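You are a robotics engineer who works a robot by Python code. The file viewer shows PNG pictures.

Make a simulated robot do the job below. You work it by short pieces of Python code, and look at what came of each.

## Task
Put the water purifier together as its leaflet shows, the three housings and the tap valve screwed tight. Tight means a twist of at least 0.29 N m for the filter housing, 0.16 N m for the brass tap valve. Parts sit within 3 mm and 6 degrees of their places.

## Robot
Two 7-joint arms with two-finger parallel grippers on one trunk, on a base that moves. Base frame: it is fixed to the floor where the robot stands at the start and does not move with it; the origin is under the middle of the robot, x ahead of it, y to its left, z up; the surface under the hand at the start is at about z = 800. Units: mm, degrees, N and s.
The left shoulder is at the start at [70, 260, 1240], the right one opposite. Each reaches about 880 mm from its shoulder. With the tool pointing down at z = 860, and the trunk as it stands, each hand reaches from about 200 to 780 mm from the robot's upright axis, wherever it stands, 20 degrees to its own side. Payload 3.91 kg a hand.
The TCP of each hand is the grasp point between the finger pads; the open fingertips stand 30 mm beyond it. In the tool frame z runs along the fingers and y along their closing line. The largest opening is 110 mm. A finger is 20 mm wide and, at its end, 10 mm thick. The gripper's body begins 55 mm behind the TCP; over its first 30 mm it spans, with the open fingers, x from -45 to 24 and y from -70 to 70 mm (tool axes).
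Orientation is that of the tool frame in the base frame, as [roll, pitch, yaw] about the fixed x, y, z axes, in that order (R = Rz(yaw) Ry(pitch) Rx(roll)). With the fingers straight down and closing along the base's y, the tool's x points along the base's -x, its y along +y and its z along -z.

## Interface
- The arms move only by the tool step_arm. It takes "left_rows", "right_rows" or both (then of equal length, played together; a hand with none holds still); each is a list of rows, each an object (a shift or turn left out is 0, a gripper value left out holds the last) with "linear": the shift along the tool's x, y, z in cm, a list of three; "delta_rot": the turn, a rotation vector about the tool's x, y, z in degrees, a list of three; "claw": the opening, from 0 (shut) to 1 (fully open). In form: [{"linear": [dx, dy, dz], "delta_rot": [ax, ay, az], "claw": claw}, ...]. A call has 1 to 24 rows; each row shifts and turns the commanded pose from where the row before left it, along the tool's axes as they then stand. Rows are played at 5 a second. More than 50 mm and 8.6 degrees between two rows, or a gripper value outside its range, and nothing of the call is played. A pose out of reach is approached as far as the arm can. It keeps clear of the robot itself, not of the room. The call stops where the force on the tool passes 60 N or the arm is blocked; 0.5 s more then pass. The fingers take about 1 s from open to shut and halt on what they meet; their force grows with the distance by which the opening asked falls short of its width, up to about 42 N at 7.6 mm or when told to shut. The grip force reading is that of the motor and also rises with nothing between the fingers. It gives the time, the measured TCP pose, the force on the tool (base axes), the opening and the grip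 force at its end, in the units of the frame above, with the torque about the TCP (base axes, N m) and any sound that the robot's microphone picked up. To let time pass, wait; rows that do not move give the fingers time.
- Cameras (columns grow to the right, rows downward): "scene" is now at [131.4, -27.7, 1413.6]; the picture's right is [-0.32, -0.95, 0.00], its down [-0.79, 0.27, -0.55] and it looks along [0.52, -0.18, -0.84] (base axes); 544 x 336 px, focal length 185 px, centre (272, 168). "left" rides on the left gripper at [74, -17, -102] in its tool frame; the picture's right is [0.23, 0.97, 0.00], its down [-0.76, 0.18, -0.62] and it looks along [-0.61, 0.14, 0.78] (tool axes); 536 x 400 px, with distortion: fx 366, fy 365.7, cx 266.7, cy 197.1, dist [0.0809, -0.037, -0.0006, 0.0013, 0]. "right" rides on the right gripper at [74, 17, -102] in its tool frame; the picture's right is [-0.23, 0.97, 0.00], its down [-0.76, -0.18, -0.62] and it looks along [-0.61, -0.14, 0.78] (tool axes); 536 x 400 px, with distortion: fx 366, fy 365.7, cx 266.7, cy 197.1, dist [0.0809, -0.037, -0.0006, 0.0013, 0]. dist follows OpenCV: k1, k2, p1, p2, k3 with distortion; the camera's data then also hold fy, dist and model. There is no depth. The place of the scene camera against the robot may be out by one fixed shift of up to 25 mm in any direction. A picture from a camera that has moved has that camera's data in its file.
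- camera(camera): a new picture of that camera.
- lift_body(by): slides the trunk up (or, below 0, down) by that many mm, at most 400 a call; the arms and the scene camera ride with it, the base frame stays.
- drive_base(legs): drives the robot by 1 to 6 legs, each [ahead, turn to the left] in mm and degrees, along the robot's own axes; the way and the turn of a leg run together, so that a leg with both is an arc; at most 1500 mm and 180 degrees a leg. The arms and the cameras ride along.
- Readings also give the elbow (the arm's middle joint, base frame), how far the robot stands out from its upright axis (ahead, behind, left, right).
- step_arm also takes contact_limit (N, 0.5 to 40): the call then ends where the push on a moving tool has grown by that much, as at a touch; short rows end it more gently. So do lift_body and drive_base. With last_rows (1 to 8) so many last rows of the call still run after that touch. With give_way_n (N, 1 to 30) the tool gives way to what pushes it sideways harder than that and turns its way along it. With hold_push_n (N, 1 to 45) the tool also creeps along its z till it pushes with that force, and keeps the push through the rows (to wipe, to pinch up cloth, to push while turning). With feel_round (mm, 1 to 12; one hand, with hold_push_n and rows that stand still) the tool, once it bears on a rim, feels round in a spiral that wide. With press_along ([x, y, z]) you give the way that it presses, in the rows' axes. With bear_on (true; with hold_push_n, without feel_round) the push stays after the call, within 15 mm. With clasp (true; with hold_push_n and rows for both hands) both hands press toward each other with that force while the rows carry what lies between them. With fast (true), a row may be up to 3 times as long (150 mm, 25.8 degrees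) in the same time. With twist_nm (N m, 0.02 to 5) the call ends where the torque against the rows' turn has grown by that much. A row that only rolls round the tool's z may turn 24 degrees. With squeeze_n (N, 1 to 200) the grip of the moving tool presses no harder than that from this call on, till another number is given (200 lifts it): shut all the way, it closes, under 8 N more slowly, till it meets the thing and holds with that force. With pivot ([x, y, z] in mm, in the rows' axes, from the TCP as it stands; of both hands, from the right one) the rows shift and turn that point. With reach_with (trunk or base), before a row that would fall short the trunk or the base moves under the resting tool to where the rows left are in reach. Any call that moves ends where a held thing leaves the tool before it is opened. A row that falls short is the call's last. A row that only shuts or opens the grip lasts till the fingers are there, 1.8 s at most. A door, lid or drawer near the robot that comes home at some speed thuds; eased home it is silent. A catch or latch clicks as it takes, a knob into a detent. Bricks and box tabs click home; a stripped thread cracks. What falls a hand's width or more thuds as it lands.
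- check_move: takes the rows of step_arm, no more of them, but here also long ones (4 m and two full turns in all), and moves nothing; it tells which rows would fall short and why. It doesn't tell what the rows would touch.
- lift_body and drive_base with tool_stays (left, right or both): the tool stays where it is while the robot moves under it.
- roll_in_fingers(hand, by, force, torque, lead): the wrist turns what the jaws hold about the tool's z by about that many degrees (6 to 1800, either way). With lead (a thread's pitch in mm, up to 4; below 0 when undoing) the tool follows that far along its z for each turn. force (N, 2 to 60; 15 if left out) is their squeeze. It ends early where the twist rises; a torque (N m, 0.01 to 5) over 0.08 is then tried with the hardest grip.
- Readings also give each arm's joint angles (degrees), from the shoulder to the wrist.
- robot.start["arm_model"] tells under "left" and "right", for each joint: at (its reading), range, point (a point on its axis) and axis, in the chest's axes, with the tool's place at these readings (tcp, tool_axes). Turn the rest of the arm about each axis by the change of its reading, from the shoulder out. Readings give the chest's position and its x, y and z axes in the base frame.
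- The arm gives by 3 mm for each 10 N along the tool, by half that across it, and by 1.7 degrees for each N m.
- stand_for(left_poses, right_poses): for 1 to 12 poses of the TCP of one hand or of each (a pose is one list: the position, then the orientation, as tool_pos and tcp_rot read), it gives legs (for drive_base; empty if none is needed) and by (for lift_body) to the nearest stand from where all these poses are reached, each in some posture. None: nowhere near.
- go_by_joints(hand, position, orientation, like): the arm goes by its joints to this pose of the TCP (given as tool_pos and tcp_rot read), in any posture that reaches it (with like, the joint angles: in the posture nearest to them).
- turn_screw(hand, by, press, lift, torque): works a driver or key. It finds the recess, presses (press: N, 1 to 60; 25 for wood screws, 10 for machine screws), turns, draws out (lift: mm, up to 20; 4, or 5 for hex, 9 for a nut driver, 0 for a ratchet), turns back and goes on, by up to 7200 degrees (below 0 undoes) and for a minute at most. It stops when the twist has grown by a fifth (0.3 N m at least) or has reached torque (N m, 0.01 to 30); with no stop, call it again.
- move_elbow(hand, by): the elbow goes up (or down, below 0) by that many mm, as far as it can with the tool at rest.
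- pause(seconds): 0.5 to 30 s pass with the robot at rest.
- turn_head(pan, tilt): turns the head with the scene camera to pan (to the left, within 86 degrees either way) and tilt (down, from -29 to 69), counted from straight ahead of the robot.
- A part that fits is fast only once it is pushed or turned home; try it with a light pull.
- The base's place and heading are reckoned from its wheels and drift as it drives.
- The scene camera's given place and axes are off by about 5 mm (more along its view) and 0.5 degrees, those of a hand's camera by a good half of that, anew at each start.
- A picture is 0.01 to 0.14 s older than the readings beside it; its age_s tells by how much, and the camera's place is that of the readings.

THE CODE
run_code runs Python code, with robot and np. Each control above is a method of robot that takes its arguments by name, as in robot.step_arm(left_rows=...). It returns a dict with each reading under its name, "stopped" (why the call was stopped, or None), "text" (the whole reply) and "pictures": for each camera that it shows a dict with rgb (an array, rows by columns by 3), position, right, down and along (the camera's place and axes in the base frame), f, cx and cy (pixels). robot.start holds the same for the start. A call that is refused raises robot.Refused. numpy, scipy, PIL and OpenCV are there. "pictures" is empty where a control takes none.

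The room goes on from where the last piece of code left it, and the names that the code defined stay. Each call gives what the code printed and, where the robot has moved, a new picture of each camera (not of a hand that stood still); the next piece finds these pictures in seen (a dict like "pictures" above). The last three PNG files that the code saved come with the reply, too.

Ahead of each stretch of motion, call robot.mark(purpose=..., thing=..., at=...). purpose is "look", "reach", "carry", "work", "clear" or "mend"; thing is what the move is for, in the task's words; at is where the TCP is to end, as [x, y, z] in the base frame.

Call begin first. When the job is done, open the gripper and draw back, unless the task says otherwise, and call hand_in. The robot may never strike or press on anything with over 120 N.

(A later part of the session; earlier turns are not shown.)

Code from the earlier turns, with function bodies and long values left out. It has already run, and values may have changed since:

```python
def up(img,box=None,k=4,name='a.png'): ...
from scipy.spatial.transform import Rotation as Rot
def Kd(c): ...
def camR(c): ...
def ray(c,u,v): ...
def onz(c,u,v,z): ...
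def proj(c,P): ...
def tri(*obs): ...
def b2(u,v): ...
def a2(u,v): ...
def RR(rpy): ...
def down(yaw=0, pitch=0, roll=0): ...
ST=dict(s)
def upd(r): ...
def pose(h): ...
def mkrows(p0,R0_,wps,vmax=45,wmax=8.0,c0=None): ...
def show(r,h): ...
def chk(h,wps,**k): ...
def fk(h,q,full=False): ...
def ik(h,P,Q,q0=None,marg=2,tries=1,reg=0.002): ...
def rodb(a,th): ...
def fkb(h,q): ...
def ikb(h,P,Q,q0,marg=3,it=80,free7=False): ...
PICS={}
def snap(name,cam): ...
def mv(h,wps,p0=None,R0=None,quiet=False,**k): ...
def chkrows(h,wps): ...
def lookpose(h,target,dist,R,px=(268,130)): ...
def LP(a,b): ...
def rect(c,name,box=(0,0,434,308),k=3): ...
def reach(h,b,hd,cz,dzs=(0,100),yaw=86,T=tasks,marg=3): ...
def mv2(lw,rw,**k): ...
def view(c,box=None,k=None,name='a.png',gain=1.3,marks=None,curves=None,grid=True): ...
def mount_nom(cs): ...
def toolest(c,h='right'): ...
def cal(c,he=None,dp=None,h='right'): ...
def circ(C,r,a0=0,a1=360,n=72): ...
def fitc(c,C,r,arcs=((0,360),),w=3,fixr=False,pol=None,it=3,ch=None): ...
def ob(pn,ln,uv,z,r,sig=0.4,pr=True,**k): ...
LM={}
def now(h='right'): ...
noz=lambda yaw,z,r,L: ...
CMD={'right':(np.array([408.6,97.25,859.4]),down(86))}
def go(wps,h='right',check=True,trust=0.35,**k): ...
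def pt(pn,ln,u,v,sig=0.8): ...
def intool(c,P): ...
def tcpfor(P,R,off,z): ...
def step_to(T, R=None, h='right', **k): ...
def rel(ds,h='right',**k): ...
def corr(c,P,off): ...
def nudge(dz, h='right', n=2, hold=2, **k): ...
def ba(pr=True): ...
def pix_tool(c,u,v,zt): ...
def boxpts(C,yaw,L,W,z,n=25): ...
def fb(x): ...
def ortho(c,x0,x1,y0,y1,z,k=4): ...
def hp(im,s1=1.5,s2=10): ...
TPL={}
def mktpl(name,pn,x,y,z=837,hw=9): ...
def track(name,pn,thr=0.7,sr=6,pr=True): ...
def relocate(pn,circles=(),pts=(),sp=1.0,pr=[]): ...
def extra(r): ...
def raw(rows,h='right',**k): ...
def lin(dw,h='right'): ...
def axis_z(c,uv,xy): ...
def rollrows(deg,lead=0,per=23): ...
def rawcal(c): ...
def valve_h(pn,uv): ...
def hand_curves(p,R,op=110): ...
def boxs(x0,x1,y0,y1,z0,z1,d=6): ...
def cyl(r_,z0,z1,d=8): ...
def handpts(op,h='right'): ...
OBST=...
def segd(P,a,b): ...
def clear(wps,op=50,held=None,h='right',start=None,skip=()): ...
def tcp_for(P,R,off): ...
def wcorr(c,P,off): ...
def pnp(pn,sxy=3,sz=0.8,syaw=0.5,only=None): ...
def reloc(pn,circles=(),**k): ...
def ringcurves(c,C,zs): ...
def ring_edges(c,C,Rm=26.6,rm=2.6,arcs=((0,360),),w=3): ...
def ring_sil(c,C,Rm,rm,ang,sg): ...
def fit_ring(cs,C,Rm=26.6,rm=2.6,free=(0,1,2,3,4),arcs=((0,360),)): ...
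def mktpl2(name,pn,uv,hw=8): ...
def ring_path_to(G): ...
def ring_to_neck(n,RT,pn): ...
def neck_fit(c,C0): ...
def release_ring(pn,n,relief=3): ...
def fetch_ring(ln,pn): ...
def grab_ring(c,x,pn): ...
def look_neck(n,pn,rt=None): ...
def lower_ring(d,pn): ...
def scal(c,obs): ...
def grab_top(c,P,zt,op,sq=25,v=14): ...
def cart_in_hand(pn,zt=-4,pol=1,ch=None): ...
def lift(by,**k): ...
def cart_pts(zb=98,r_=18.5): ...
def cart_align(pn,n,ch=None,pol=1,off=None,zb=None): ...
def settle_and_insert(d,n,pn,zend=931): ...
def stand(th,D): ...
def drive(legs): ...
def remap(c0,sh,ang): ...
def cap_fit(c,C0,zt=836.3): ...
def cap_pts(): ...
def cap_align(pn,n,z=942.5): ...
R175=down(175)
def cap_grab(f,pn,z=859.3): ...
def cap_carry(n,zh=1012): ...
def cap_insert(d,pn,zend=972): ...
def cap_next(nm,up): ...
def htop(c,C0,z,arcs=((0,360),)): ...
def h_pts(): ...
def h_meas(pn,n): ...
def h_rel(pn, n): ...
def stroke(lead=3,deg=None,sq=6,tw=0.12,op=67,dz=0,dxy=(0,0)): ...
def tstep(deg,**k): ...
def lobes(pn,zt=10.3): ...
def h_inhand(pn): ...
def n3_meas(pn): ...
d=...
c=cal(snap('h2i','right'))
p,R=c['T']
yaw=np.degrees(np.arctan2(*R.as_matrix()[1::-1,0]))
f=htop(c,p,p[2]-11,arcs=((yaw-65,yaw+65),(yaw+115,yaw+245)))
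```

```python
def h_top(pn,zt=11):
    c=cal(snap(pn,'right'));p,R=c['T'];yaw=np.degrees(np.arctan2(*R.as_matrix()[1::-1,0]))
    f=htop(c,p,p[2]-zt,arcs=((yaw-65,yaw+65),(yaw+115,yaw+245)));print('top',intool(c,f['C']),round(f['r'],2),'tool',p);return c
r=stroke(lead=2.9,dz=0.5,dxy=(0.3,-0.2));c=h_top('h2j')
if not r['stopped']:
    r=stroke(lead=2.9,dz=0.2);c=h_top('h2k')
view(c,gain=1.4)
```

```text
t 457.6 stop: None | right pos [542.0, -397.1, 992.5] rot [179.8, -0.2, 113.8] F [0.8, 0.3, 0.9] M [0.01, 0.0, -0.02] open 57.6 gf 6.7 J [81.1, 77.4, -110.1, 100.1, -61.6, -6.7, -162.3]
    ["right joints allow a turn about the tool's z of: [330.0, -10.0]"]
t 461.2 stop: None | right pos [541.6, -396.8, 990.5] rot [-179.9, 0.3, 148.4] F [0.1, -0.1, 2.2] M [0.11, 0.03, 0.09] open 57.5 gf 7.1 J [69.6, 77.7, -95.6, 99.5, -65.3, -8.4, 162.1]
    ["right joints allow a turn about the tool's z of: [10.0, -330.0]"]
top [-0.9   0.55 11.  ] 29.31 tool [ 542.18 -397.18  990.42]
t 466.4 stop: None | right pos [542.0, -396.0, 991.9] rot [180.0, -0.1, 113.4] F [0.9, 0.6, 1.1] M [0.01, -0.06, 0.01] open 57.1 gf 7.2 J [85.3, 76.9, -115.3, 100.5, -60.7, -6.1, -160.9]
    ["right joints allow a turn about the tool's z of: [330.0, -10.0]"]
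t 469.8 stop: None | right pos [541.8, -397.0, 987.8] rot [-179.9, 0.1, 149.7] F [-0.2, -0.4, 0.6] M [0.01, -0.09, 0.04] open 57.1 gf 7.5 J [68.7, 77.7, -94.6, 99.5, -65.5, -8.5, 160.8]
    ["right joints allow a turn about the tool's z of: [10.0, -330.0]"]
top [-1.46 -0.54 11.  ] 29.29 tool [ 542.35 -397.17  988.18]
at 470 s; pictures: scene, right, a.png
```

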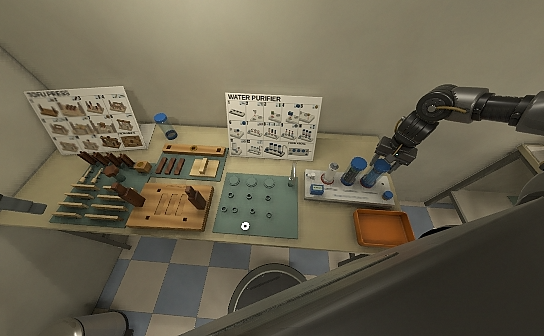

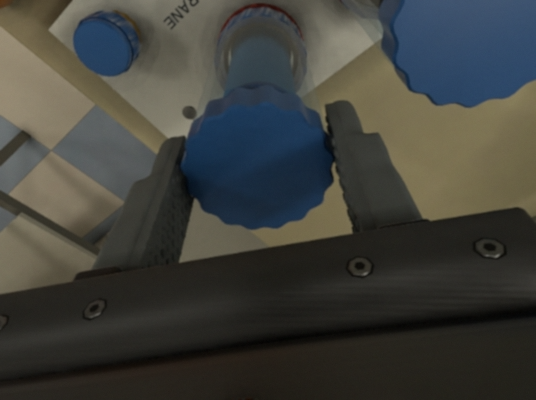

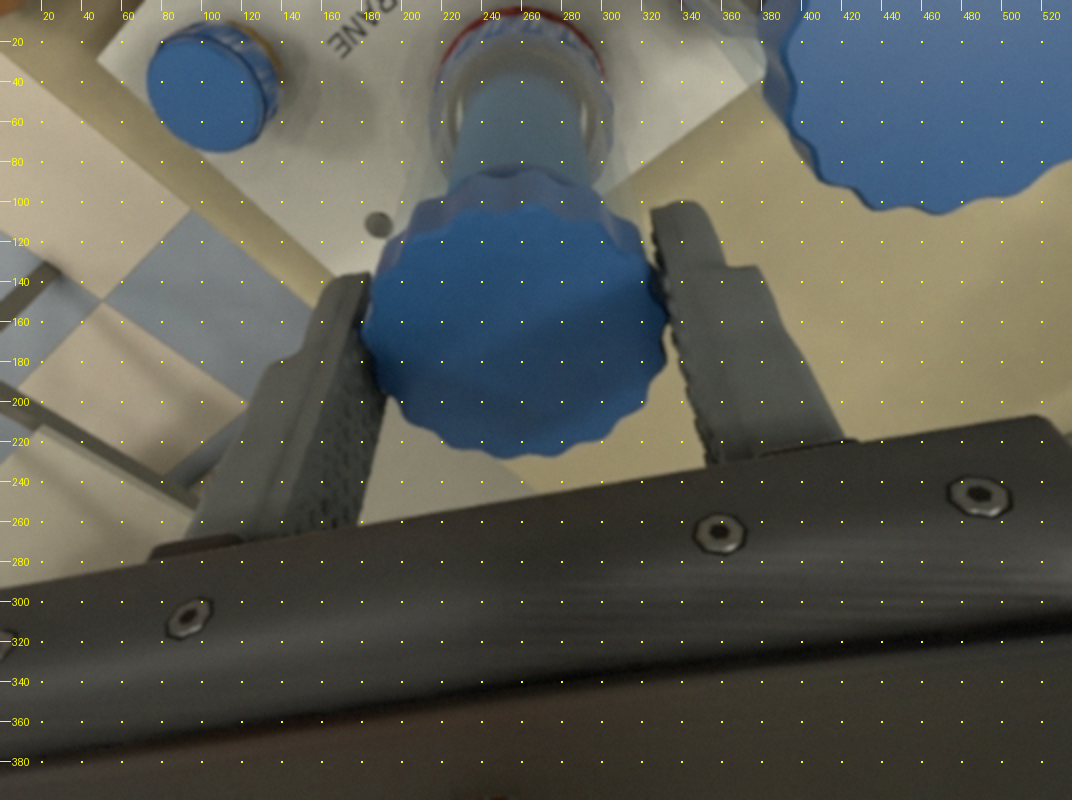

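```python
r=stroke(lead=2.9,dz=0.8);c=h_top('h2l');view(c,gain=1.4)
```

```text
t 475.0 stop: None | right pos [541.7, -397.3, 988.8] rot [179.8, -0.3, 113.6] F [-0.1, 1.0, 0.8] M [0.0, 0.08, -0.04] open 57.3 gf 5.5 J [82.8, 76.9, -113.1, 99.8, -60.2, -6.3, -161.8]
    ["right joints allow a turn about the tool's z of: [330.0, -10.0]"]
t 477.9 stop: stopped in row 13 (right hand): the torque grew by the amount asked; the commanded pose is now the measured one | right pos [541.4, -397.3, 986.7] rot [-179.9, 0.4, -121.9] F [-0.9, -0.8, 0.1] M [-0.05, 0.06, -0.08] open 57.5 gf 6.2 J [70.6, 77.8, -97.4, 99.5, -64.1, -8.1, 72.2]
    ["right joints allow a turn about the tool's z of: [100.0, -240.0]", 'stopped in row 13 (right hand): the torque grew by the amount asked; the commanded pose is now the measured one']
top [-2.39 -0.65 11.02] 28.42 tool [ 541.47 -398.06  987.1 ]
at 478 s; pictures: scene, right, a.png
```

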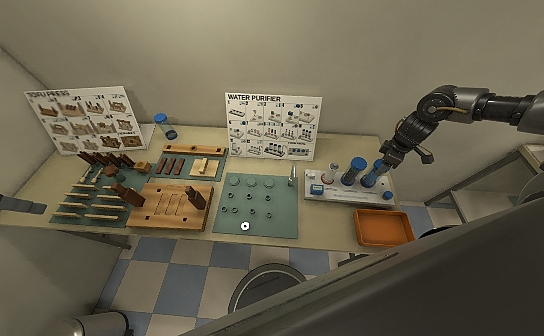

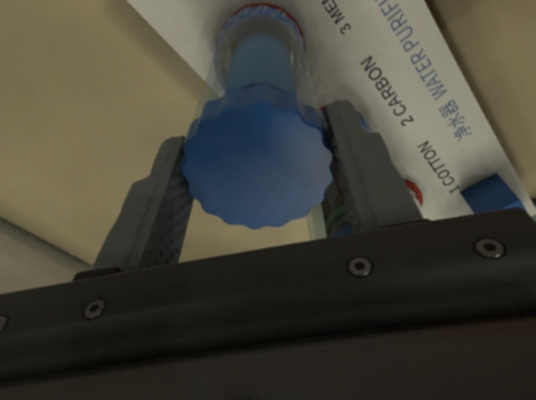

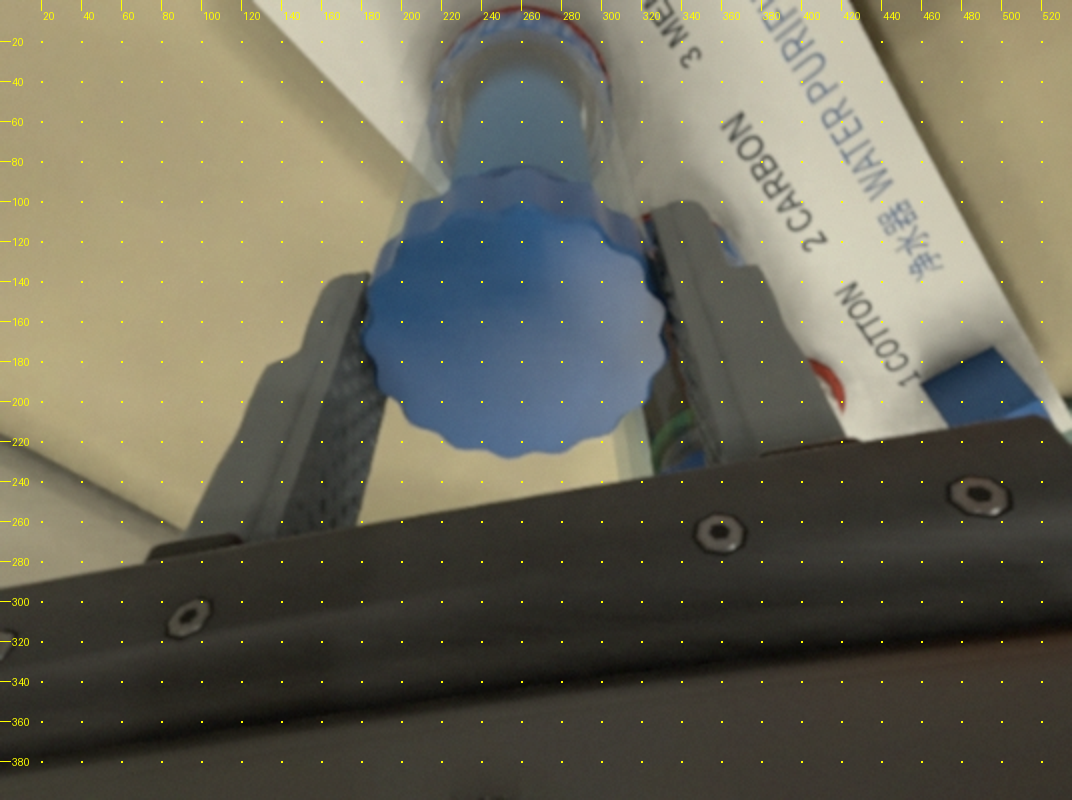

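```python
def tighten(first=8,goal=0.42):
    r=upd(robot.step_arm(right_rows=[{'claw':0}]+rollrows(first,2.8,per=2)+[{},{}],squeeze_n=22))
    print('t',r['time_s'],r['stopped'],'yaw',r['right_tcp_rot'][2],'F',r.get('right_mean force'),'M',r['right_moment'],'gf',r['right_gripper_force'],r.get('heard'))
    for i in range(4):
        m=r['right_moment'][2]
        if m>=goal or r['stopped'] or r.get('heard'): break
        r=tstep(float(np.clip((goal+0.06-m)/0.08,1,4)))
    return r
robot.mark(purpose='work',thing='filter housing',at=[541.5,-397,986.5])
r=tighten()
c=h_top('h2m')
for pn in('h2l','h2m'):
    for t in TPL: track(t,pn,thr=0.75,sr=7)
```

```text
t 479.4 None yaw -129.1 F [-0.63, 0.18, 0.37] M [0.18, 0.26, 0.32] gf 20.9 None
t 480.3 None yaw -131.0 J7 81.2 F [-0.9, 0.95, 0.3] M [0.05, 0.07, 0.37] gf 20.2 None
t 481.0 None yaw -132.2 J7 82.4 F [-1.06, 0.19, -0.27] M [0.04, 0.03, 0.5] gf 20.1 None
top [-1.97 -0.33 11.01] 28.56 tool [ 541.81 -396.99  986.65]
h2l u_TT shift [-0.05 -0.77  0.  ] ncc 0.96
h2l u_N shift [-0.16 -0.77  0.  ] ncc 0.97
h2l u_2C shift [-0.1  -0.72  0.  ] ncc 0.97
h2l u_RB shift [-0.05 -0.7   0.  ] ncc 0.97
h2l u_ON shift [-0.08 -0.71  0.  ] ncc 0.98
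h2l u_ch shift [-0.11 -0.79  0.  ] ncc 0.95
h2l u_WA shift [-0.18 -0.75  0.  ] ncc 0.98
h2l u_PU shift [-0.15 -0.7   0.  ] ncc 0.96
h2m u_TT shift [ 0.52 -0.37  0.  ] ncc 0.96
h2m u_N shift [ 0.43 -0.32  0.  ] ncc 0.98
h2m u_2C shift [ 0.45 -0.2   0.  ] ncc 0.97
h2m u_RB shift [ 0.49 -0.11  0.  ] ncc 0.96
h2m u_ON shift [ 0.46 -0.06  0.  ] ncc 0.98
h2m u_ch shift [ 0.54 -0.32  0.  ] ncc 0.94
h2m u_WA shift [ 0.47 -0.2   0.  ] ncc 0.97
at 481 s; pictures: scene, right
```

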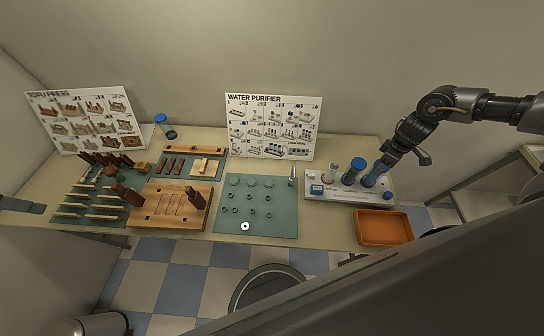

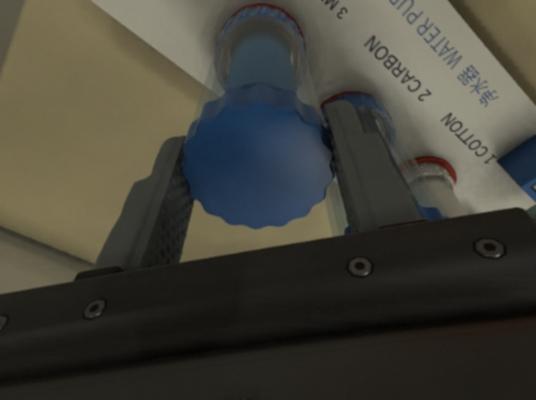

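```python
DONE_H=['n2','n3']
x,y=LM['n3'][:2];OBST['blue']=[((x,y,840),(x,y,960),30)]+[((x+a,y+b,965),(x+a,y+b,967),10) for a,b in[(0,0),(19,0),(-19,0),(0,19),(0,-19),(14,14),(-14,14),(14,-14),(-14,-14)]]
s=PICS['far_s2']
for nm,uv,z in [('table front-left',(205,120),801),('table back-left',(262,101),801),('bin',(167,207),400),('bin foot',(185,228),0),('wall/floor left',(150,220),0),('wall/floor left2',(70,261),0)]: print(nm,onz(s,*uv,z))
s=snap('s_h2','scene');print('h3 top',onz(s,162,119.5,932),'n2 top',onz(s,358,164.5,977),LM['n2'])
view(s,(140,100,200,150),name='b.png')
def sweep(b0,L,th,p0,R0,n=16):
    x,y,h=b0;Rb=Rot.from_euler('z',h,degrees=True);pr=Rb.inv().apply(np.array(p0)-[x,y,0]);Rr=Rb.inv()*R0;w=[]
    for i in range(1,n+1):
        t=np.radians(th)*i/n;ch=2*L/np.radians(th)*np.sin(t/2);a=np.radians(h)+t/2
        b=np.array([x+ch*np.cos(a),y+ch*np.sin(a),0]);Rn=Rot.from_euler('z',h+np.degrees(t),degrees=True)
        w.append(dict(p=b+Rn.apply(pr),R=Rn*Rr))
    return w,b,h+th
p,R=now();p0=np.array([p[0],p[1],1075])
w,b,hd=sweep((0.5,-5,20.3),250,65,p0,R);print(b,hd,[x['p'][:2].round().tolist() for x in w]);clear(w,76,start=(p0,R))
for e in [(555,-225),(590,-225),(620,-225)]:
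    p0=np.array([*e,1125]);w,b,hd=sweep((0.5,-5,20.3),250,65,p0,R175);print(e,w[-1]['p']);clear(w,58,start=(p0,R175),held=cyl(29,11,146))
T={'h3':[846,578,941]}
for yaw in (15,340):
    names,e,q=reach('right',b[:2],hd,1396,dzs=(0,40,180),yaw=yaw,T=T);print(yaw,e.round(1),q.round())
```

```text
table front-left [ 327.11 1184.55  801.  ]
table back-left [ 702.7  1146.89  801.  ]
bin [-134.46 1025.67  400.  ]
bin foot [-176.35 1018.6     0.  ]
wall/floor left [-402.66 1249.64    0.  ]
wall/floor left2 [-990.16 1261.54    0.  ]
h3 top [822.41 579.24 932.  ] n2 top [ 544.25 -308.35  977.  ] [ 549.96 -310.49  854.5 ]
[143.67 183.62   0.  ] 85.3 [[583.0, -352.0], [620.0, -304.0], [654.0, -253.0], [685.0, -200.0], [711.0, -145.0], [734.0, -89.0], [752.0, -31.0], [767.0, 29.0], [777.0, 89.0], [783.0, 150.0], [784.0, 210.0], [781.0, 271.0], [774.0, 332.0], [763.0, 392.0], [747.0, 451.0], [728.0, 509.0]]
clear {'leaf': (9, [783.0, 150.0, 1075.0])}
(555, -225) [ 577.4  593.2 1125. ]
clear {'white': (28, [572.0, -198.0, 1125.0]), 'black': (41, [561.0, -216.0, 1125.0])}
(590, -225) [ 592.19  624.92 1125.  ]
clear {'white': (30, [596.0, -215.0, 1125.0])}
(620, -225) [ 604.87  652.11 1125.  ]
clear {'leaf': (34, [738.0, 146.0, 1125.0])}
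15 [0. 0. 0.] [[  77.   61. -119.   55.  -52.   16.  161.]
 [  84.   64. -119.   60.  -57.   14.  161.]
 [ 108.   69. -124.   68.  -77.   12.  159.]]
340 [ 0.   7.8 43.5] [[  49.   58.  -51.   41.  -76.  -15.  168.]
 [  53.   61.  -51.   42.  -81.  -15.  169.]
 [  99.   56. -129.   36.  -81.   33.  169.]]
at 481 s; pictures: b.png
```

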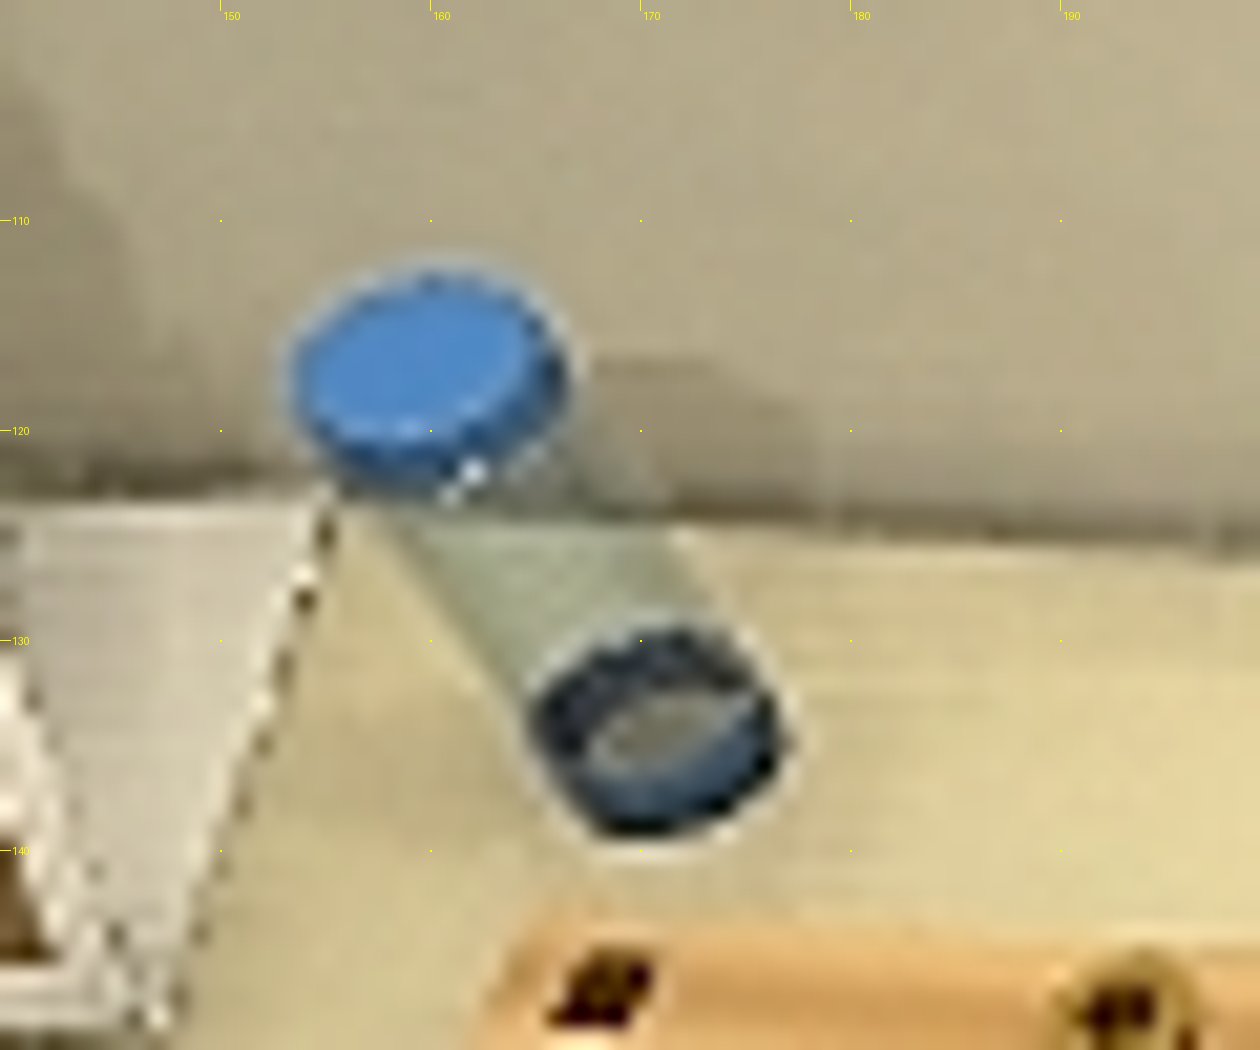

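```python
print('h3 top',onz(s,159.3,116.6,932))
p,R=now();CMD['right']=(p,R*Rot.from_euler('z',0.85,degrees=True))
p1=np.array([545,-300,1078]);R1=down(10)
w,b,hd=sweep((0.5,-5,20.3),250,65,p1,R1);print([x['p'][:2].round().tolist() for x in w]);m=clear(w,76,start=(p1,R1))
if m>30:
    robot.mark(purpose='clear',thing='filter housing',at=list(p1))
    r=go([dict(n=1,c=74),dict(p=p+[0,0,42],v=21),dict(p=p1,R=R1)])
    if r and not r['stopped']:
        robot.mark(purpose='reach',thing='filter housing',at=list(w[-1]['p']))
        r=drive([[250,65]])
        c=cal(snap('h3a','right'));view(c,gain=1.4);s=snap('far_s3','scene')
```

```text
h3 top [842.87 600.16 932.  ]
[[579.0, -255.0], [610.0, -207.0], [637.0, -158.0], [661.0, -106.0], [681.0, -53.0], [697.0, 1.0], [709.0, 56.0], [717.0, 112.0], [722.0, 169.0], [722.0, 225.0], [718.0, 282.0], [711.0, 338.0], [699.0, 393.0], [684.0, 448.0], [664.0, 501.0], [641.0, 552.0]]
clear {}
t 483.6 stop: None | right pos [544.9, -299.5, 1079.1] rot [-179.8, 0.2, -170.2] F [-0.1, -0.1, -0.1] M [0.0, 0.03, -0.01] open 73.7 gf 0.1 J [88.3, 70.4, -99.3, 113.6, -80.1, -5.3, 143.4]
   err [ 0.18 -0.02  1.17] [-0.09 -0.24 -0.14]
t 487.0 stop: None | right pos [639.2, 541.1, 1079.2] rot [-179.9, 0.1, -105.3] F [0.3, 0.3, -1.0] M [0.0, 0.04, -0.02] open 73.7 gf 0.2 J [88.1, 70.4, -99.1, 113.4, -80.1, -5.1, 143.0]
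[139.1, 175.1, 84.8] [139.5, 173.9, 1397.8]
    []
at 487 s; pictures: scene, right, left, a.png
```

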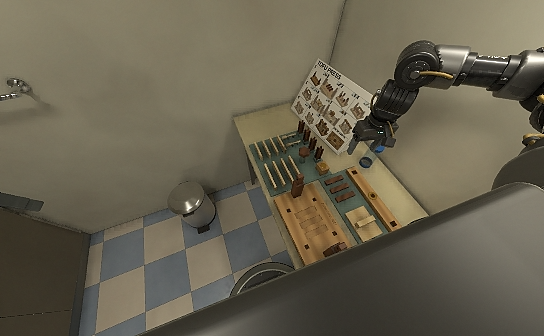

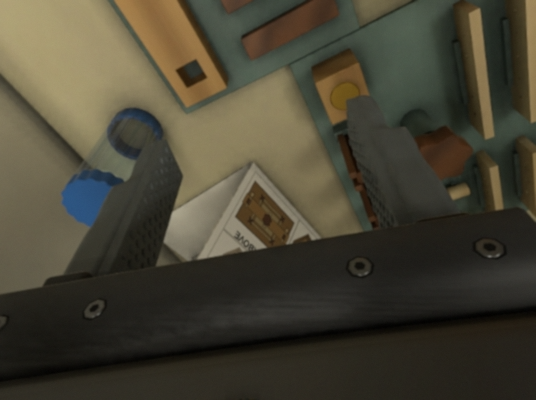

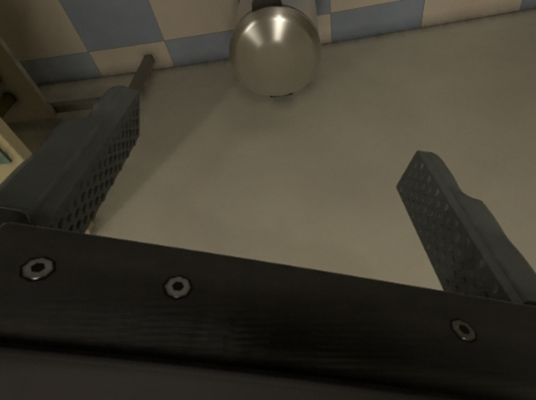

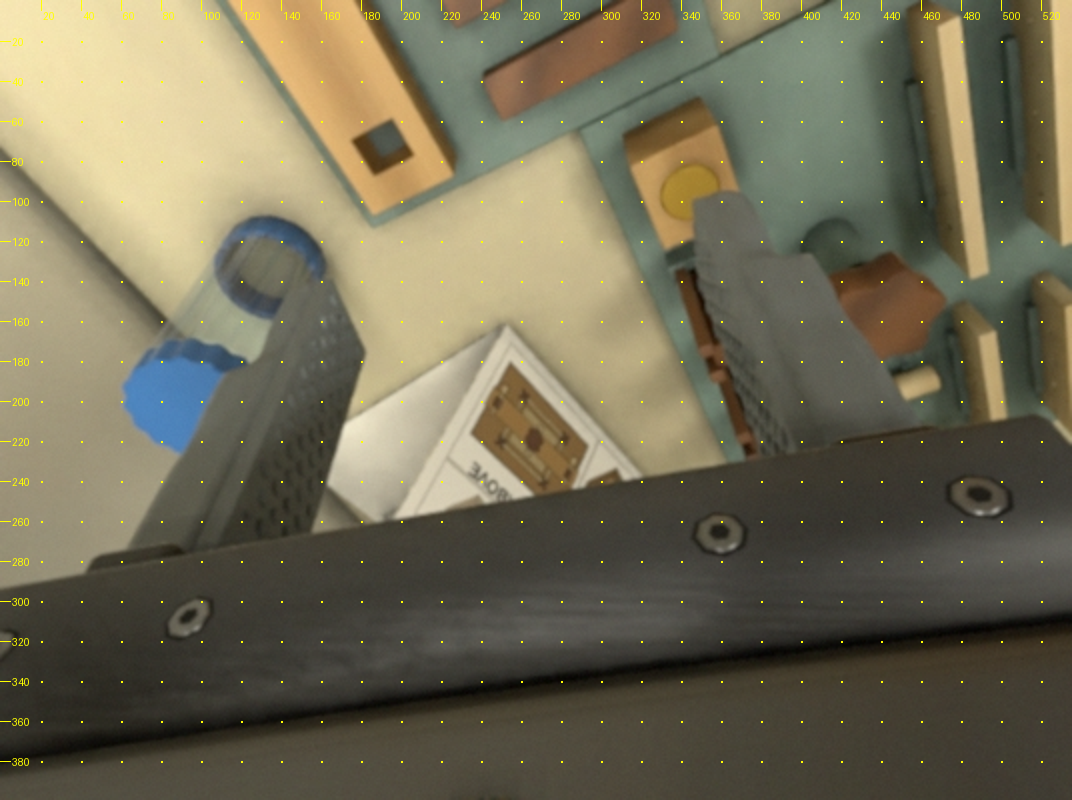

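```python
f=htop(c,onz(c,93,200,932),932,arcs=((-140,60),));print('top',f['C'],f['r'],f['n'])
g=fitc(c,onz(c,134,131,801),28.8,w=5,pol=-1,ch=[-1,0,1],arcs=((150,270),),fixr=True);print('foot',g['C'],g['rms'])
for uv in[(0,78),(80,161),(165,243),(253,161),(171,211),(320,238)]: print(uv,onz(c,*uv,801))
view(c,(40,90,280,270),curves=[f['pts'],g['pts']],gain=1.3)
print(OBST['h3'],OBST['tleaf'],[o for o in OBST['wall'] if 560<o[0][1]<600])
```

```text
top [829.36 586.82 932.  ] 28.11175192546304 45
foot [827.93 585.87 801.  ] 0.11779455834902197
(0, 78) [909.61 473.71 801.  ]
(80, 161) [915.6  584.97 801.  ]
(165, 243) [915.61 747.05 801.  ]
(253, 161) [731.06 684.55 801.  ]
(171, 211) [869.72 701.5  801.  ]
(320, 238) [711.55 847.25 801.  ]
[(array([837.3 , 581.02, 800.  ]), array([837.3 , 581.02, 908.  ]), 32)] [(array([742.37, 677.11, 802.  ]), array([ 876.27,  688.39, 1080.  ]), 8), (array([742.18, 697.11, 802.  ]), array([ 876.08,  708.39, 1080.  ]), 8), (array([741.99, 717.11, 802.  ]), array([ 875.89,  728.39, 1080.  ]), 8)] [(array([947.4 , 574.07, 800.  ]), array([ 947.4 ,  574.07, 1400.  ]), 30), (array([948.53, 589.08, 800.  ]), array([ 948.53,  589.08, 1400.  ]), 30)]
at 487 s; pictures: a.png
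```

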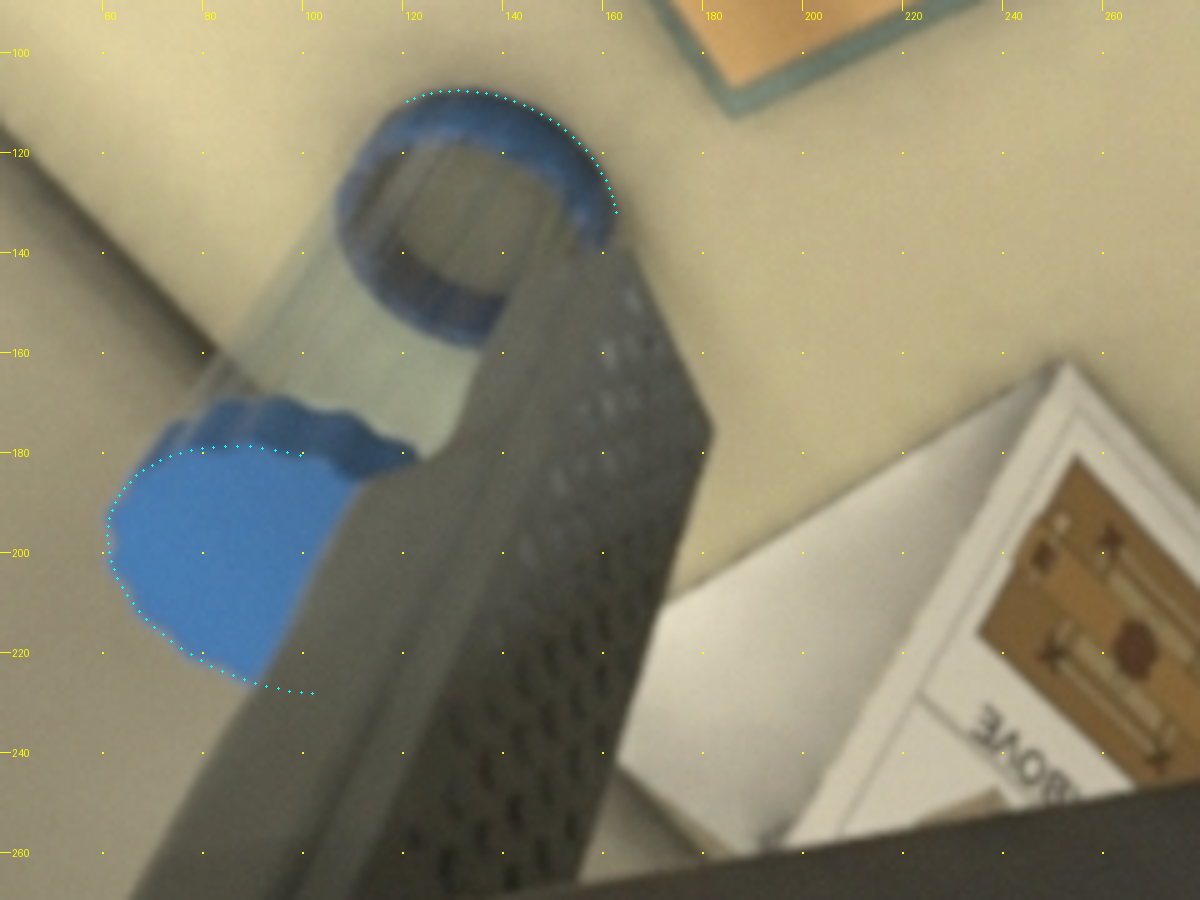

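```python
OBST['h3']=[((828.5,586.3,800),(828.5,586.3,908),32)]
OBST['tleaf']=[((731,690+k,802),(880,705+k,1080),6) for k in(0,20,40)]
R3=down(22);P=np.array([828.7,586.4,980])
wps=[dict(p=[775,568,1045],R=down(32)),dict(p=P+[-8,-3,25],R=R3),dict(p=P,v=14),dict(n=2)]
m=clear(wps,74,skip=('h3',))
if m>12 and chkrows('right',wps+[dict(p=P-[0,0,40],n=1)]):
    robot.mark(purpose='reach',thing='filter housing',at=list(P))
    r=go(wps)
    c=cal(snap('h3b','right'));f=htop(c,P,932);print(f['C'],f['r'],intool(c,f['C']));view(c,gain=1.4,curves=[f['pts']])
```

```text
clear {'wall': (37, [829.0, 586.0, 980.0])}
13 every row is in reach
t 489.4 stop: None | right pos [827.0, 587.0, 982.1] rot [-179.9, 0.0, -158.1] F [0.1, 0.1, 0.0] M [-0.01, 0.02, 0.02] open 73.7 gf 0.1 J [74.9, 62.1, -102.5, 55.8, -64.6, 8.1, 149.6]
   err [-1.13  0.32  1.7 ] [-0.07 -0.08 -0.07]
[829.51 585.39 932.  ] 28.047691318747773 [-1.26 -1.88 49.7 ]
at 489 s; pictures: scene, right, a.png
```

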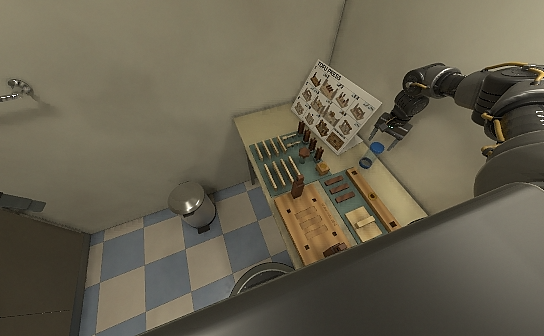

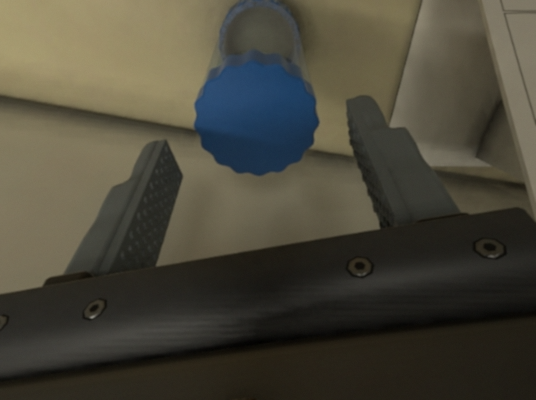

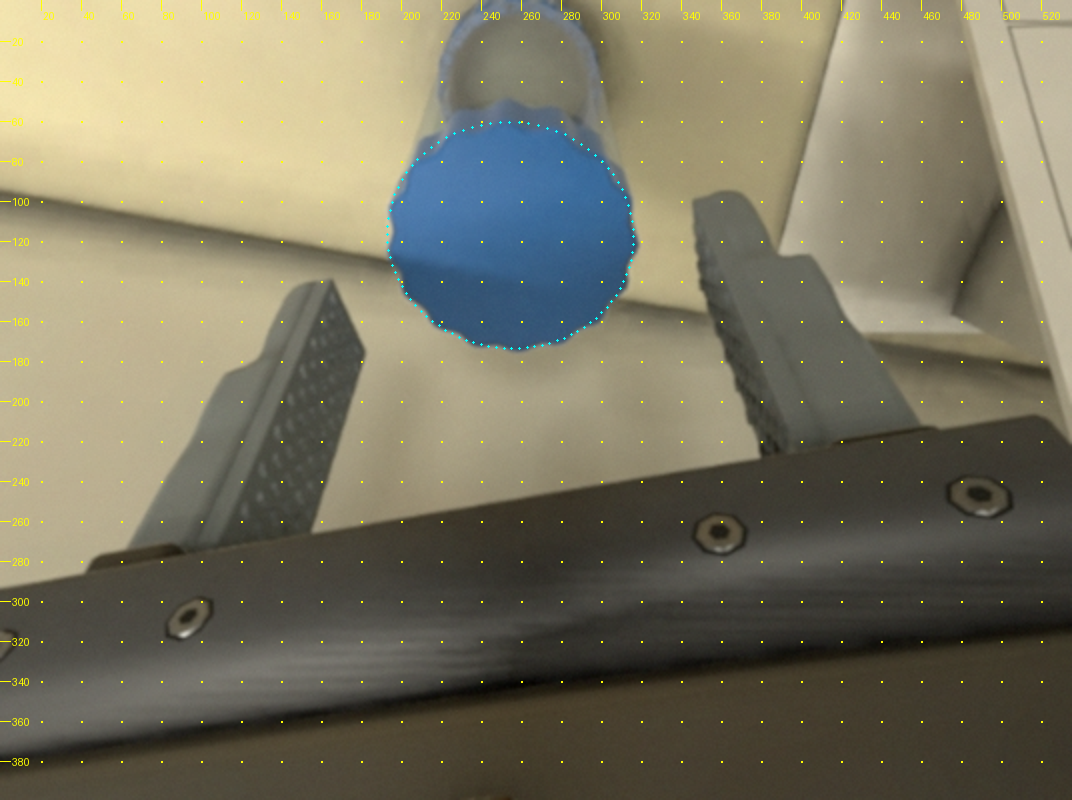

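```python
P=np.array([829.9,585.2,942])
robot.mark(purpose='reach',thing='filter housing',at=list(P))
r=go([dict(p=P+[0,0,24],n=1),dict(p=P,v=12),dict(n=1)])
c=cal(snap('h3c','right'));p,R=c['T'];yaw=-158
f=htop(c,P,932,arcs=((yaw-65,yaw+65),(yaw+115,yaw+245)));e=intool(c,f['C']);print(e,f['r'])
if np.linalg.norm(e[:2])<4:
    d=R.apply([e[0],e[1],0])
    r=rel(([dict(d=[d[0],d[1],0],n=1)] if np.linalg.norm(d)>0.9 else [])+[dict(c=0,n=1)],squeeze_n=20)
    c,f,g2=h_inhand('h3d')
```

```text
t 490.4 stop: None | right pos [829.4, 584.5, 943.0] rot [-179.9, 0.1, -158.1] F [-0.9, -0.4, 0.7] M [-0.04, 0.01, 0.01] open 73.7 gf 0.1 J [69.3, 58.9, -102.4, 49.7, -59.8, 10.3, 148.1]
   err [-1.38 -0.26  1.38] [-0.09 -0.11 -0.04]
[-1.15  0.23 11.38] 28.645460135877094
t 492.1 stop: None | right pos [829.7, 586.1, 943.5] rot [-180.0, -0.1, -158.1] F [0.1, -0.6, 0.8] M [0.0, -0.03, -0.02] open 57.0 gf 19.9 J [69.3, 58.5, -102.4, 48.5, -59.9, 11.0, 147.3]
   err [0.02 1.21 0.84] [0.15 0.2  0.02]
top [ 1.28 -0.49 11.32] 28.431444591348576 [829.39 586.05 932.  ]
outer [  0.75  -0.11 142.32] 28.8 0.25469206875730593
at 492 s; pictures: scene, right, a.png
```

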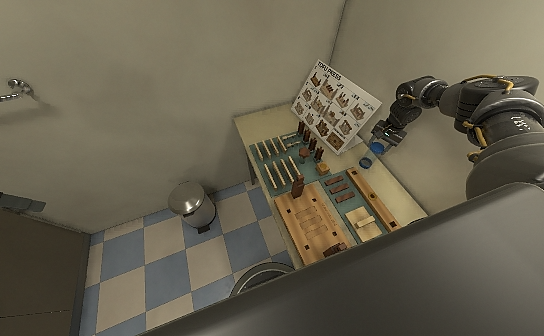

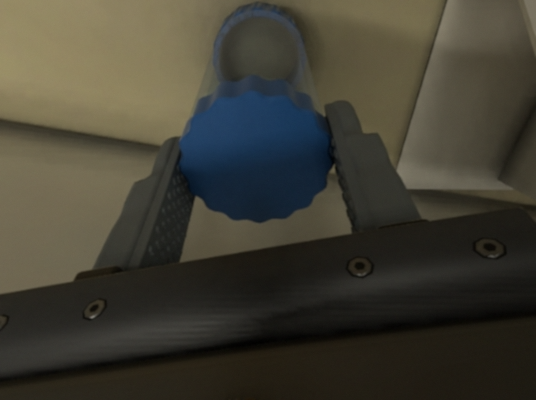

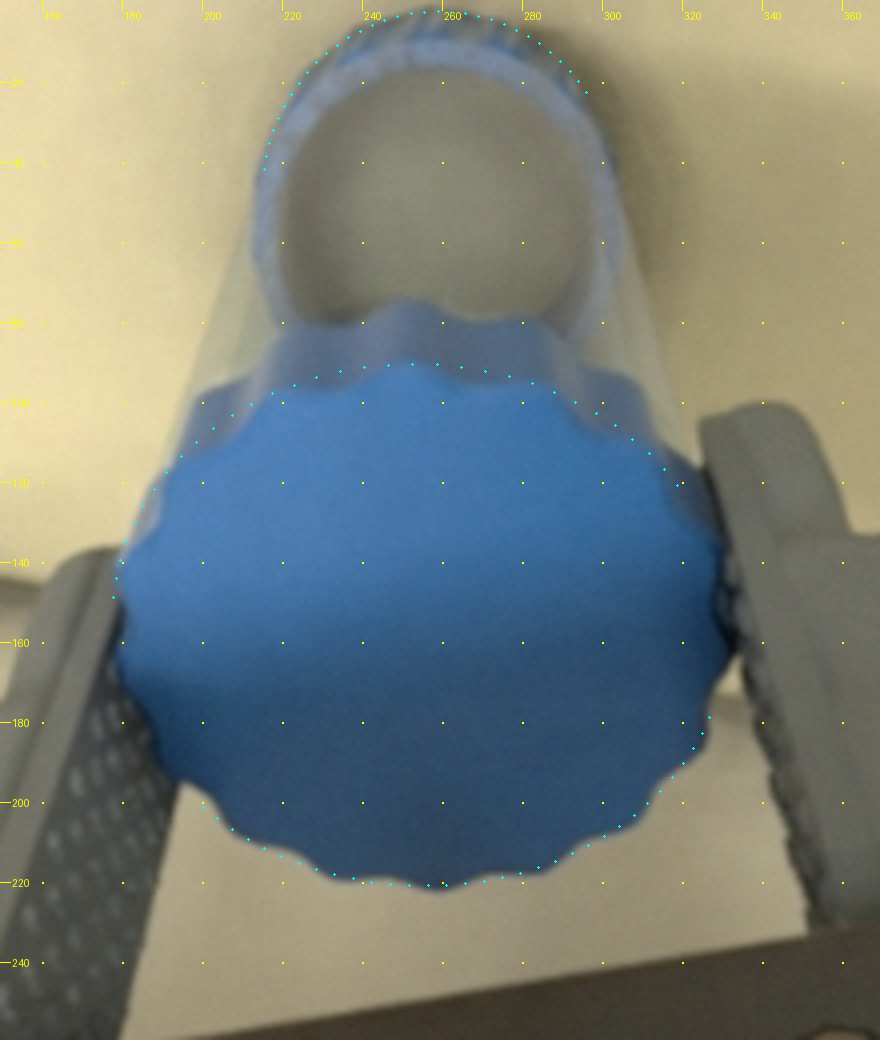

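```python
OBST.pop('h3',None)
def h_pts(): return cyl(29,11,146)
b0=ST['robot x, y, heading']
Rb=Rot.from_euler('z',64.6,degrees=True);pc=np.array([b0[0],b0[1],0])+Rb.apply(np.array([572,-218,1140])-[0.5,-5,0]);print(pc)
p,R=CMD['right']
wps=[dict(p=p+[0,0,28],v=14),dict(p=[800,580,1050],R=down(62)),dict(p=[740,580,1125],R=down(125)),dict(p=[665,590,1140],R=down(185)),dict(p=pc,R=down(239.6))]
m=clear(wps,58,held=h_pts())
w,b,hd=sweep(b0,-250,-65,pc,down(239.6));print(b,hd,w[-1]['p']);m2=clear(w,58,start=(pc,down(239.6)),held=h_pts())
if m>15 and m2>15:
    robot.mark(purpose='carry',thing='filter housing',at=list(pc))
    r=go(wps,wmax=8.4)
    if r and not r['stopped']:
        robot.mark(purpose='carry',thing='filter housing',at=list(w[-1]['p']))
        r=drive([[-250,-65]])
        c=cal(snap('h3e','right'))
        for t in TPL: track(t,'h3e',thr=0.6,sr=14)
        view(c,gain=1.4)
```

```text
[ 576.65  599.89 1140.  ]
clear {'wall': (36, [830.0, 586.0, 971.0]), 'tleaf': (41, [830.0, 586.0, 957.0])}
[ -5.71 -12.37   0.  ] 19.799999999999997 [ 564.28 -229.35 1140.  ]
clear {'white': (43, [581.0, -201.0, 1140.0]), 'black': (37, [564.0, -229.0, 1140.0])}
t 499.3 stop: None | right pos [575.2, 601.0, 1140.6] rot [179.9, 0.0, 59.5] F [-0.3, -1.0, -0.7] M [0.02, 0.02, -0.01] open 56.7 gf 19.5 J [110.1, 55.3, -120.4, 112.7, -73.1, 5.3, -9.4]
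   err [-1.19  0.49  0.93] [-0.04  0.01  0.04]
t 502.7 stop: None | right pos [572.0, -223.6, 1139.3] rot [179.9, 0.1, -5.7] F [-0.1, -0.4, -1.1] M [0.01, 0.0, 0.04] open 56.7 gf 20.0 J [109.9, 55.3, -120.3, 112.6, -73.2, 5.2, -9.4]
[6.1, -7.3, 20.0] [3.7, -3.9, 1405.2]
    []
h3e u_TT shift [6.36 5.57 0.  ] ncc 0.84
h3e u_2C shift [7.12 5.85 0.  ] ncc 0.67
h3e u_ch shift [6.71 5.02 0.  ] ncc 0.74
h3e u_WA shift [7.09 5.22 0.  ] ncc 0.92
at 503 s; pictures: scene, right, left, a.png
```

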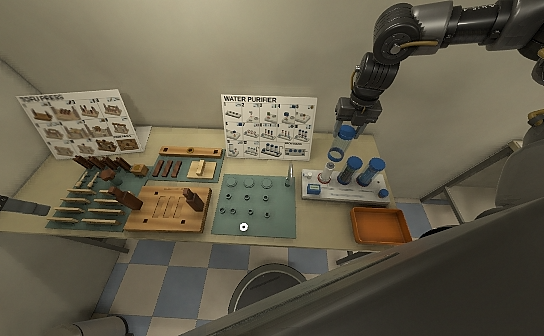

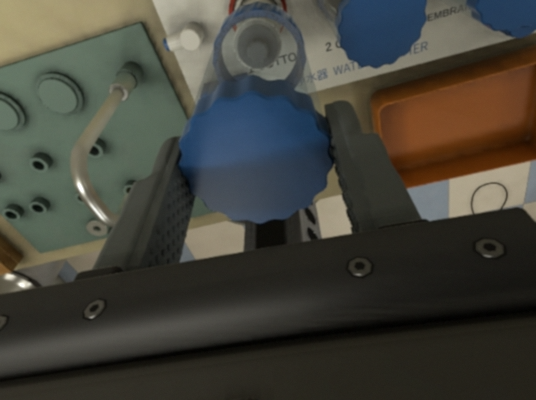

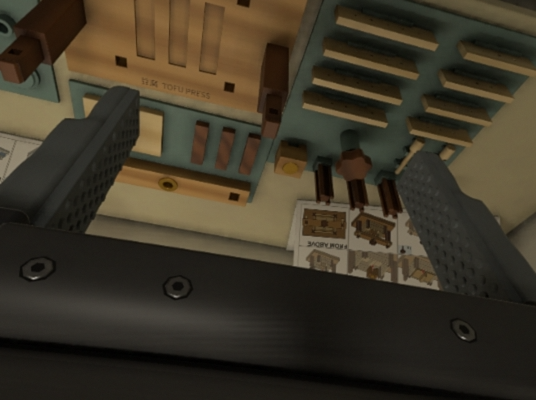

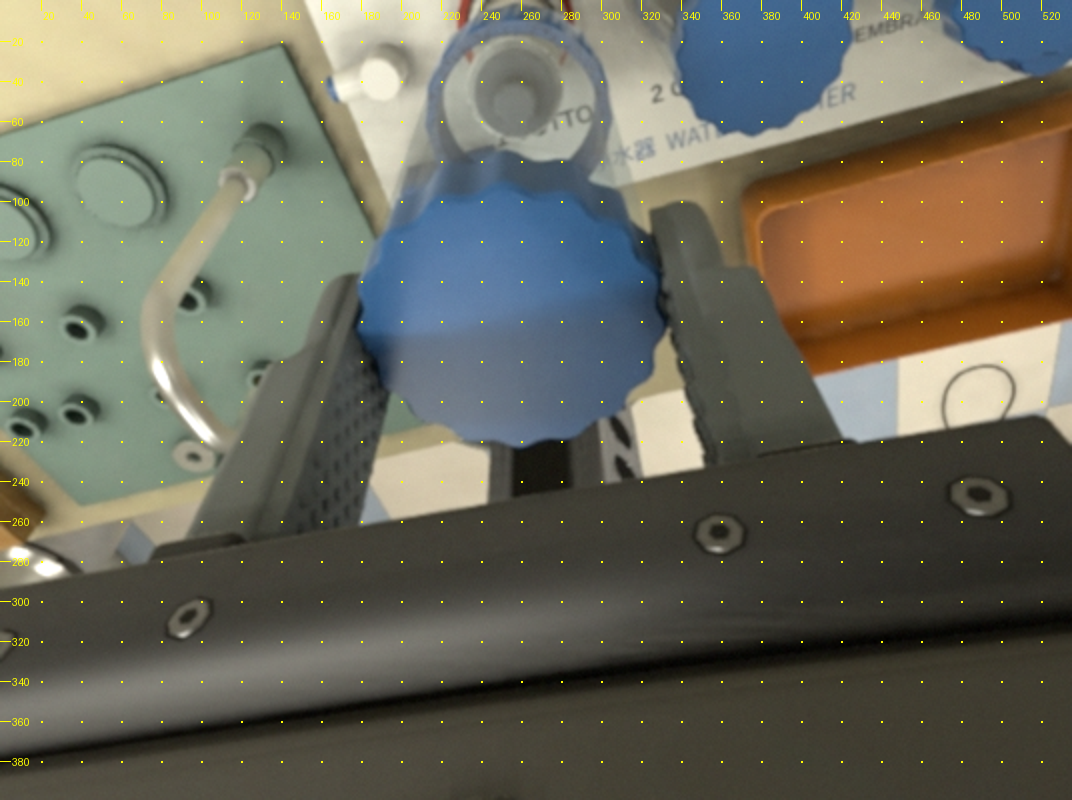

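```python
N=LM['n1']+[6.3,6,0]
g=fitc(c,[*N[:2],942.5],18.5,w=5,pol=1,ch=[1,1,0],arcs=((70,280),),fixr=True);print('cart',g['C']-LM['n1'],g['rms'])
k=fitc(c,[*N[:2],945.5],15.7,w=4,pol=1,fixr=True);print('capdisc',k['C']-LM['n1'],k['rms'])
w=fitc(c,LM['washer']+[2,4,0],5.5,w=5,pol=1);print('washer bore',w['C']-LM['washer'],w['r'],w['C'])
e=fitc(c,LM['elbow_in']+[7,6,0],10,w=5,pol=-1);print('elbow',e['C']-LM['elbow_in'],e['r'])
t=htop(c,LM['n2']+[7,6,0],977,arcs=((90,270),));print('h2 top',t['C']-LM['n2'],t['r'])
view(c,(60,0,430,250),gain=1.3,curves=[g['pts'],k['pts'],w['pts'],e['pts'],t['pts']])
```

```text
cart [ 7.08  6.05 88.  ] 0.48104390597802604
capdisc [ 5.76  6.52 91.  ] 0.4038676369815961
washer bore [1.12 3.32 0.  ] 4.9437237688174145 [348.5  130.15 812.75]
elbow [6.96 5.58 0.  ] 9.428232369230779
h2 top [  8.34   6.22 122.5 ] 28.1533308795254
at 503 s; pictures: a.png
```

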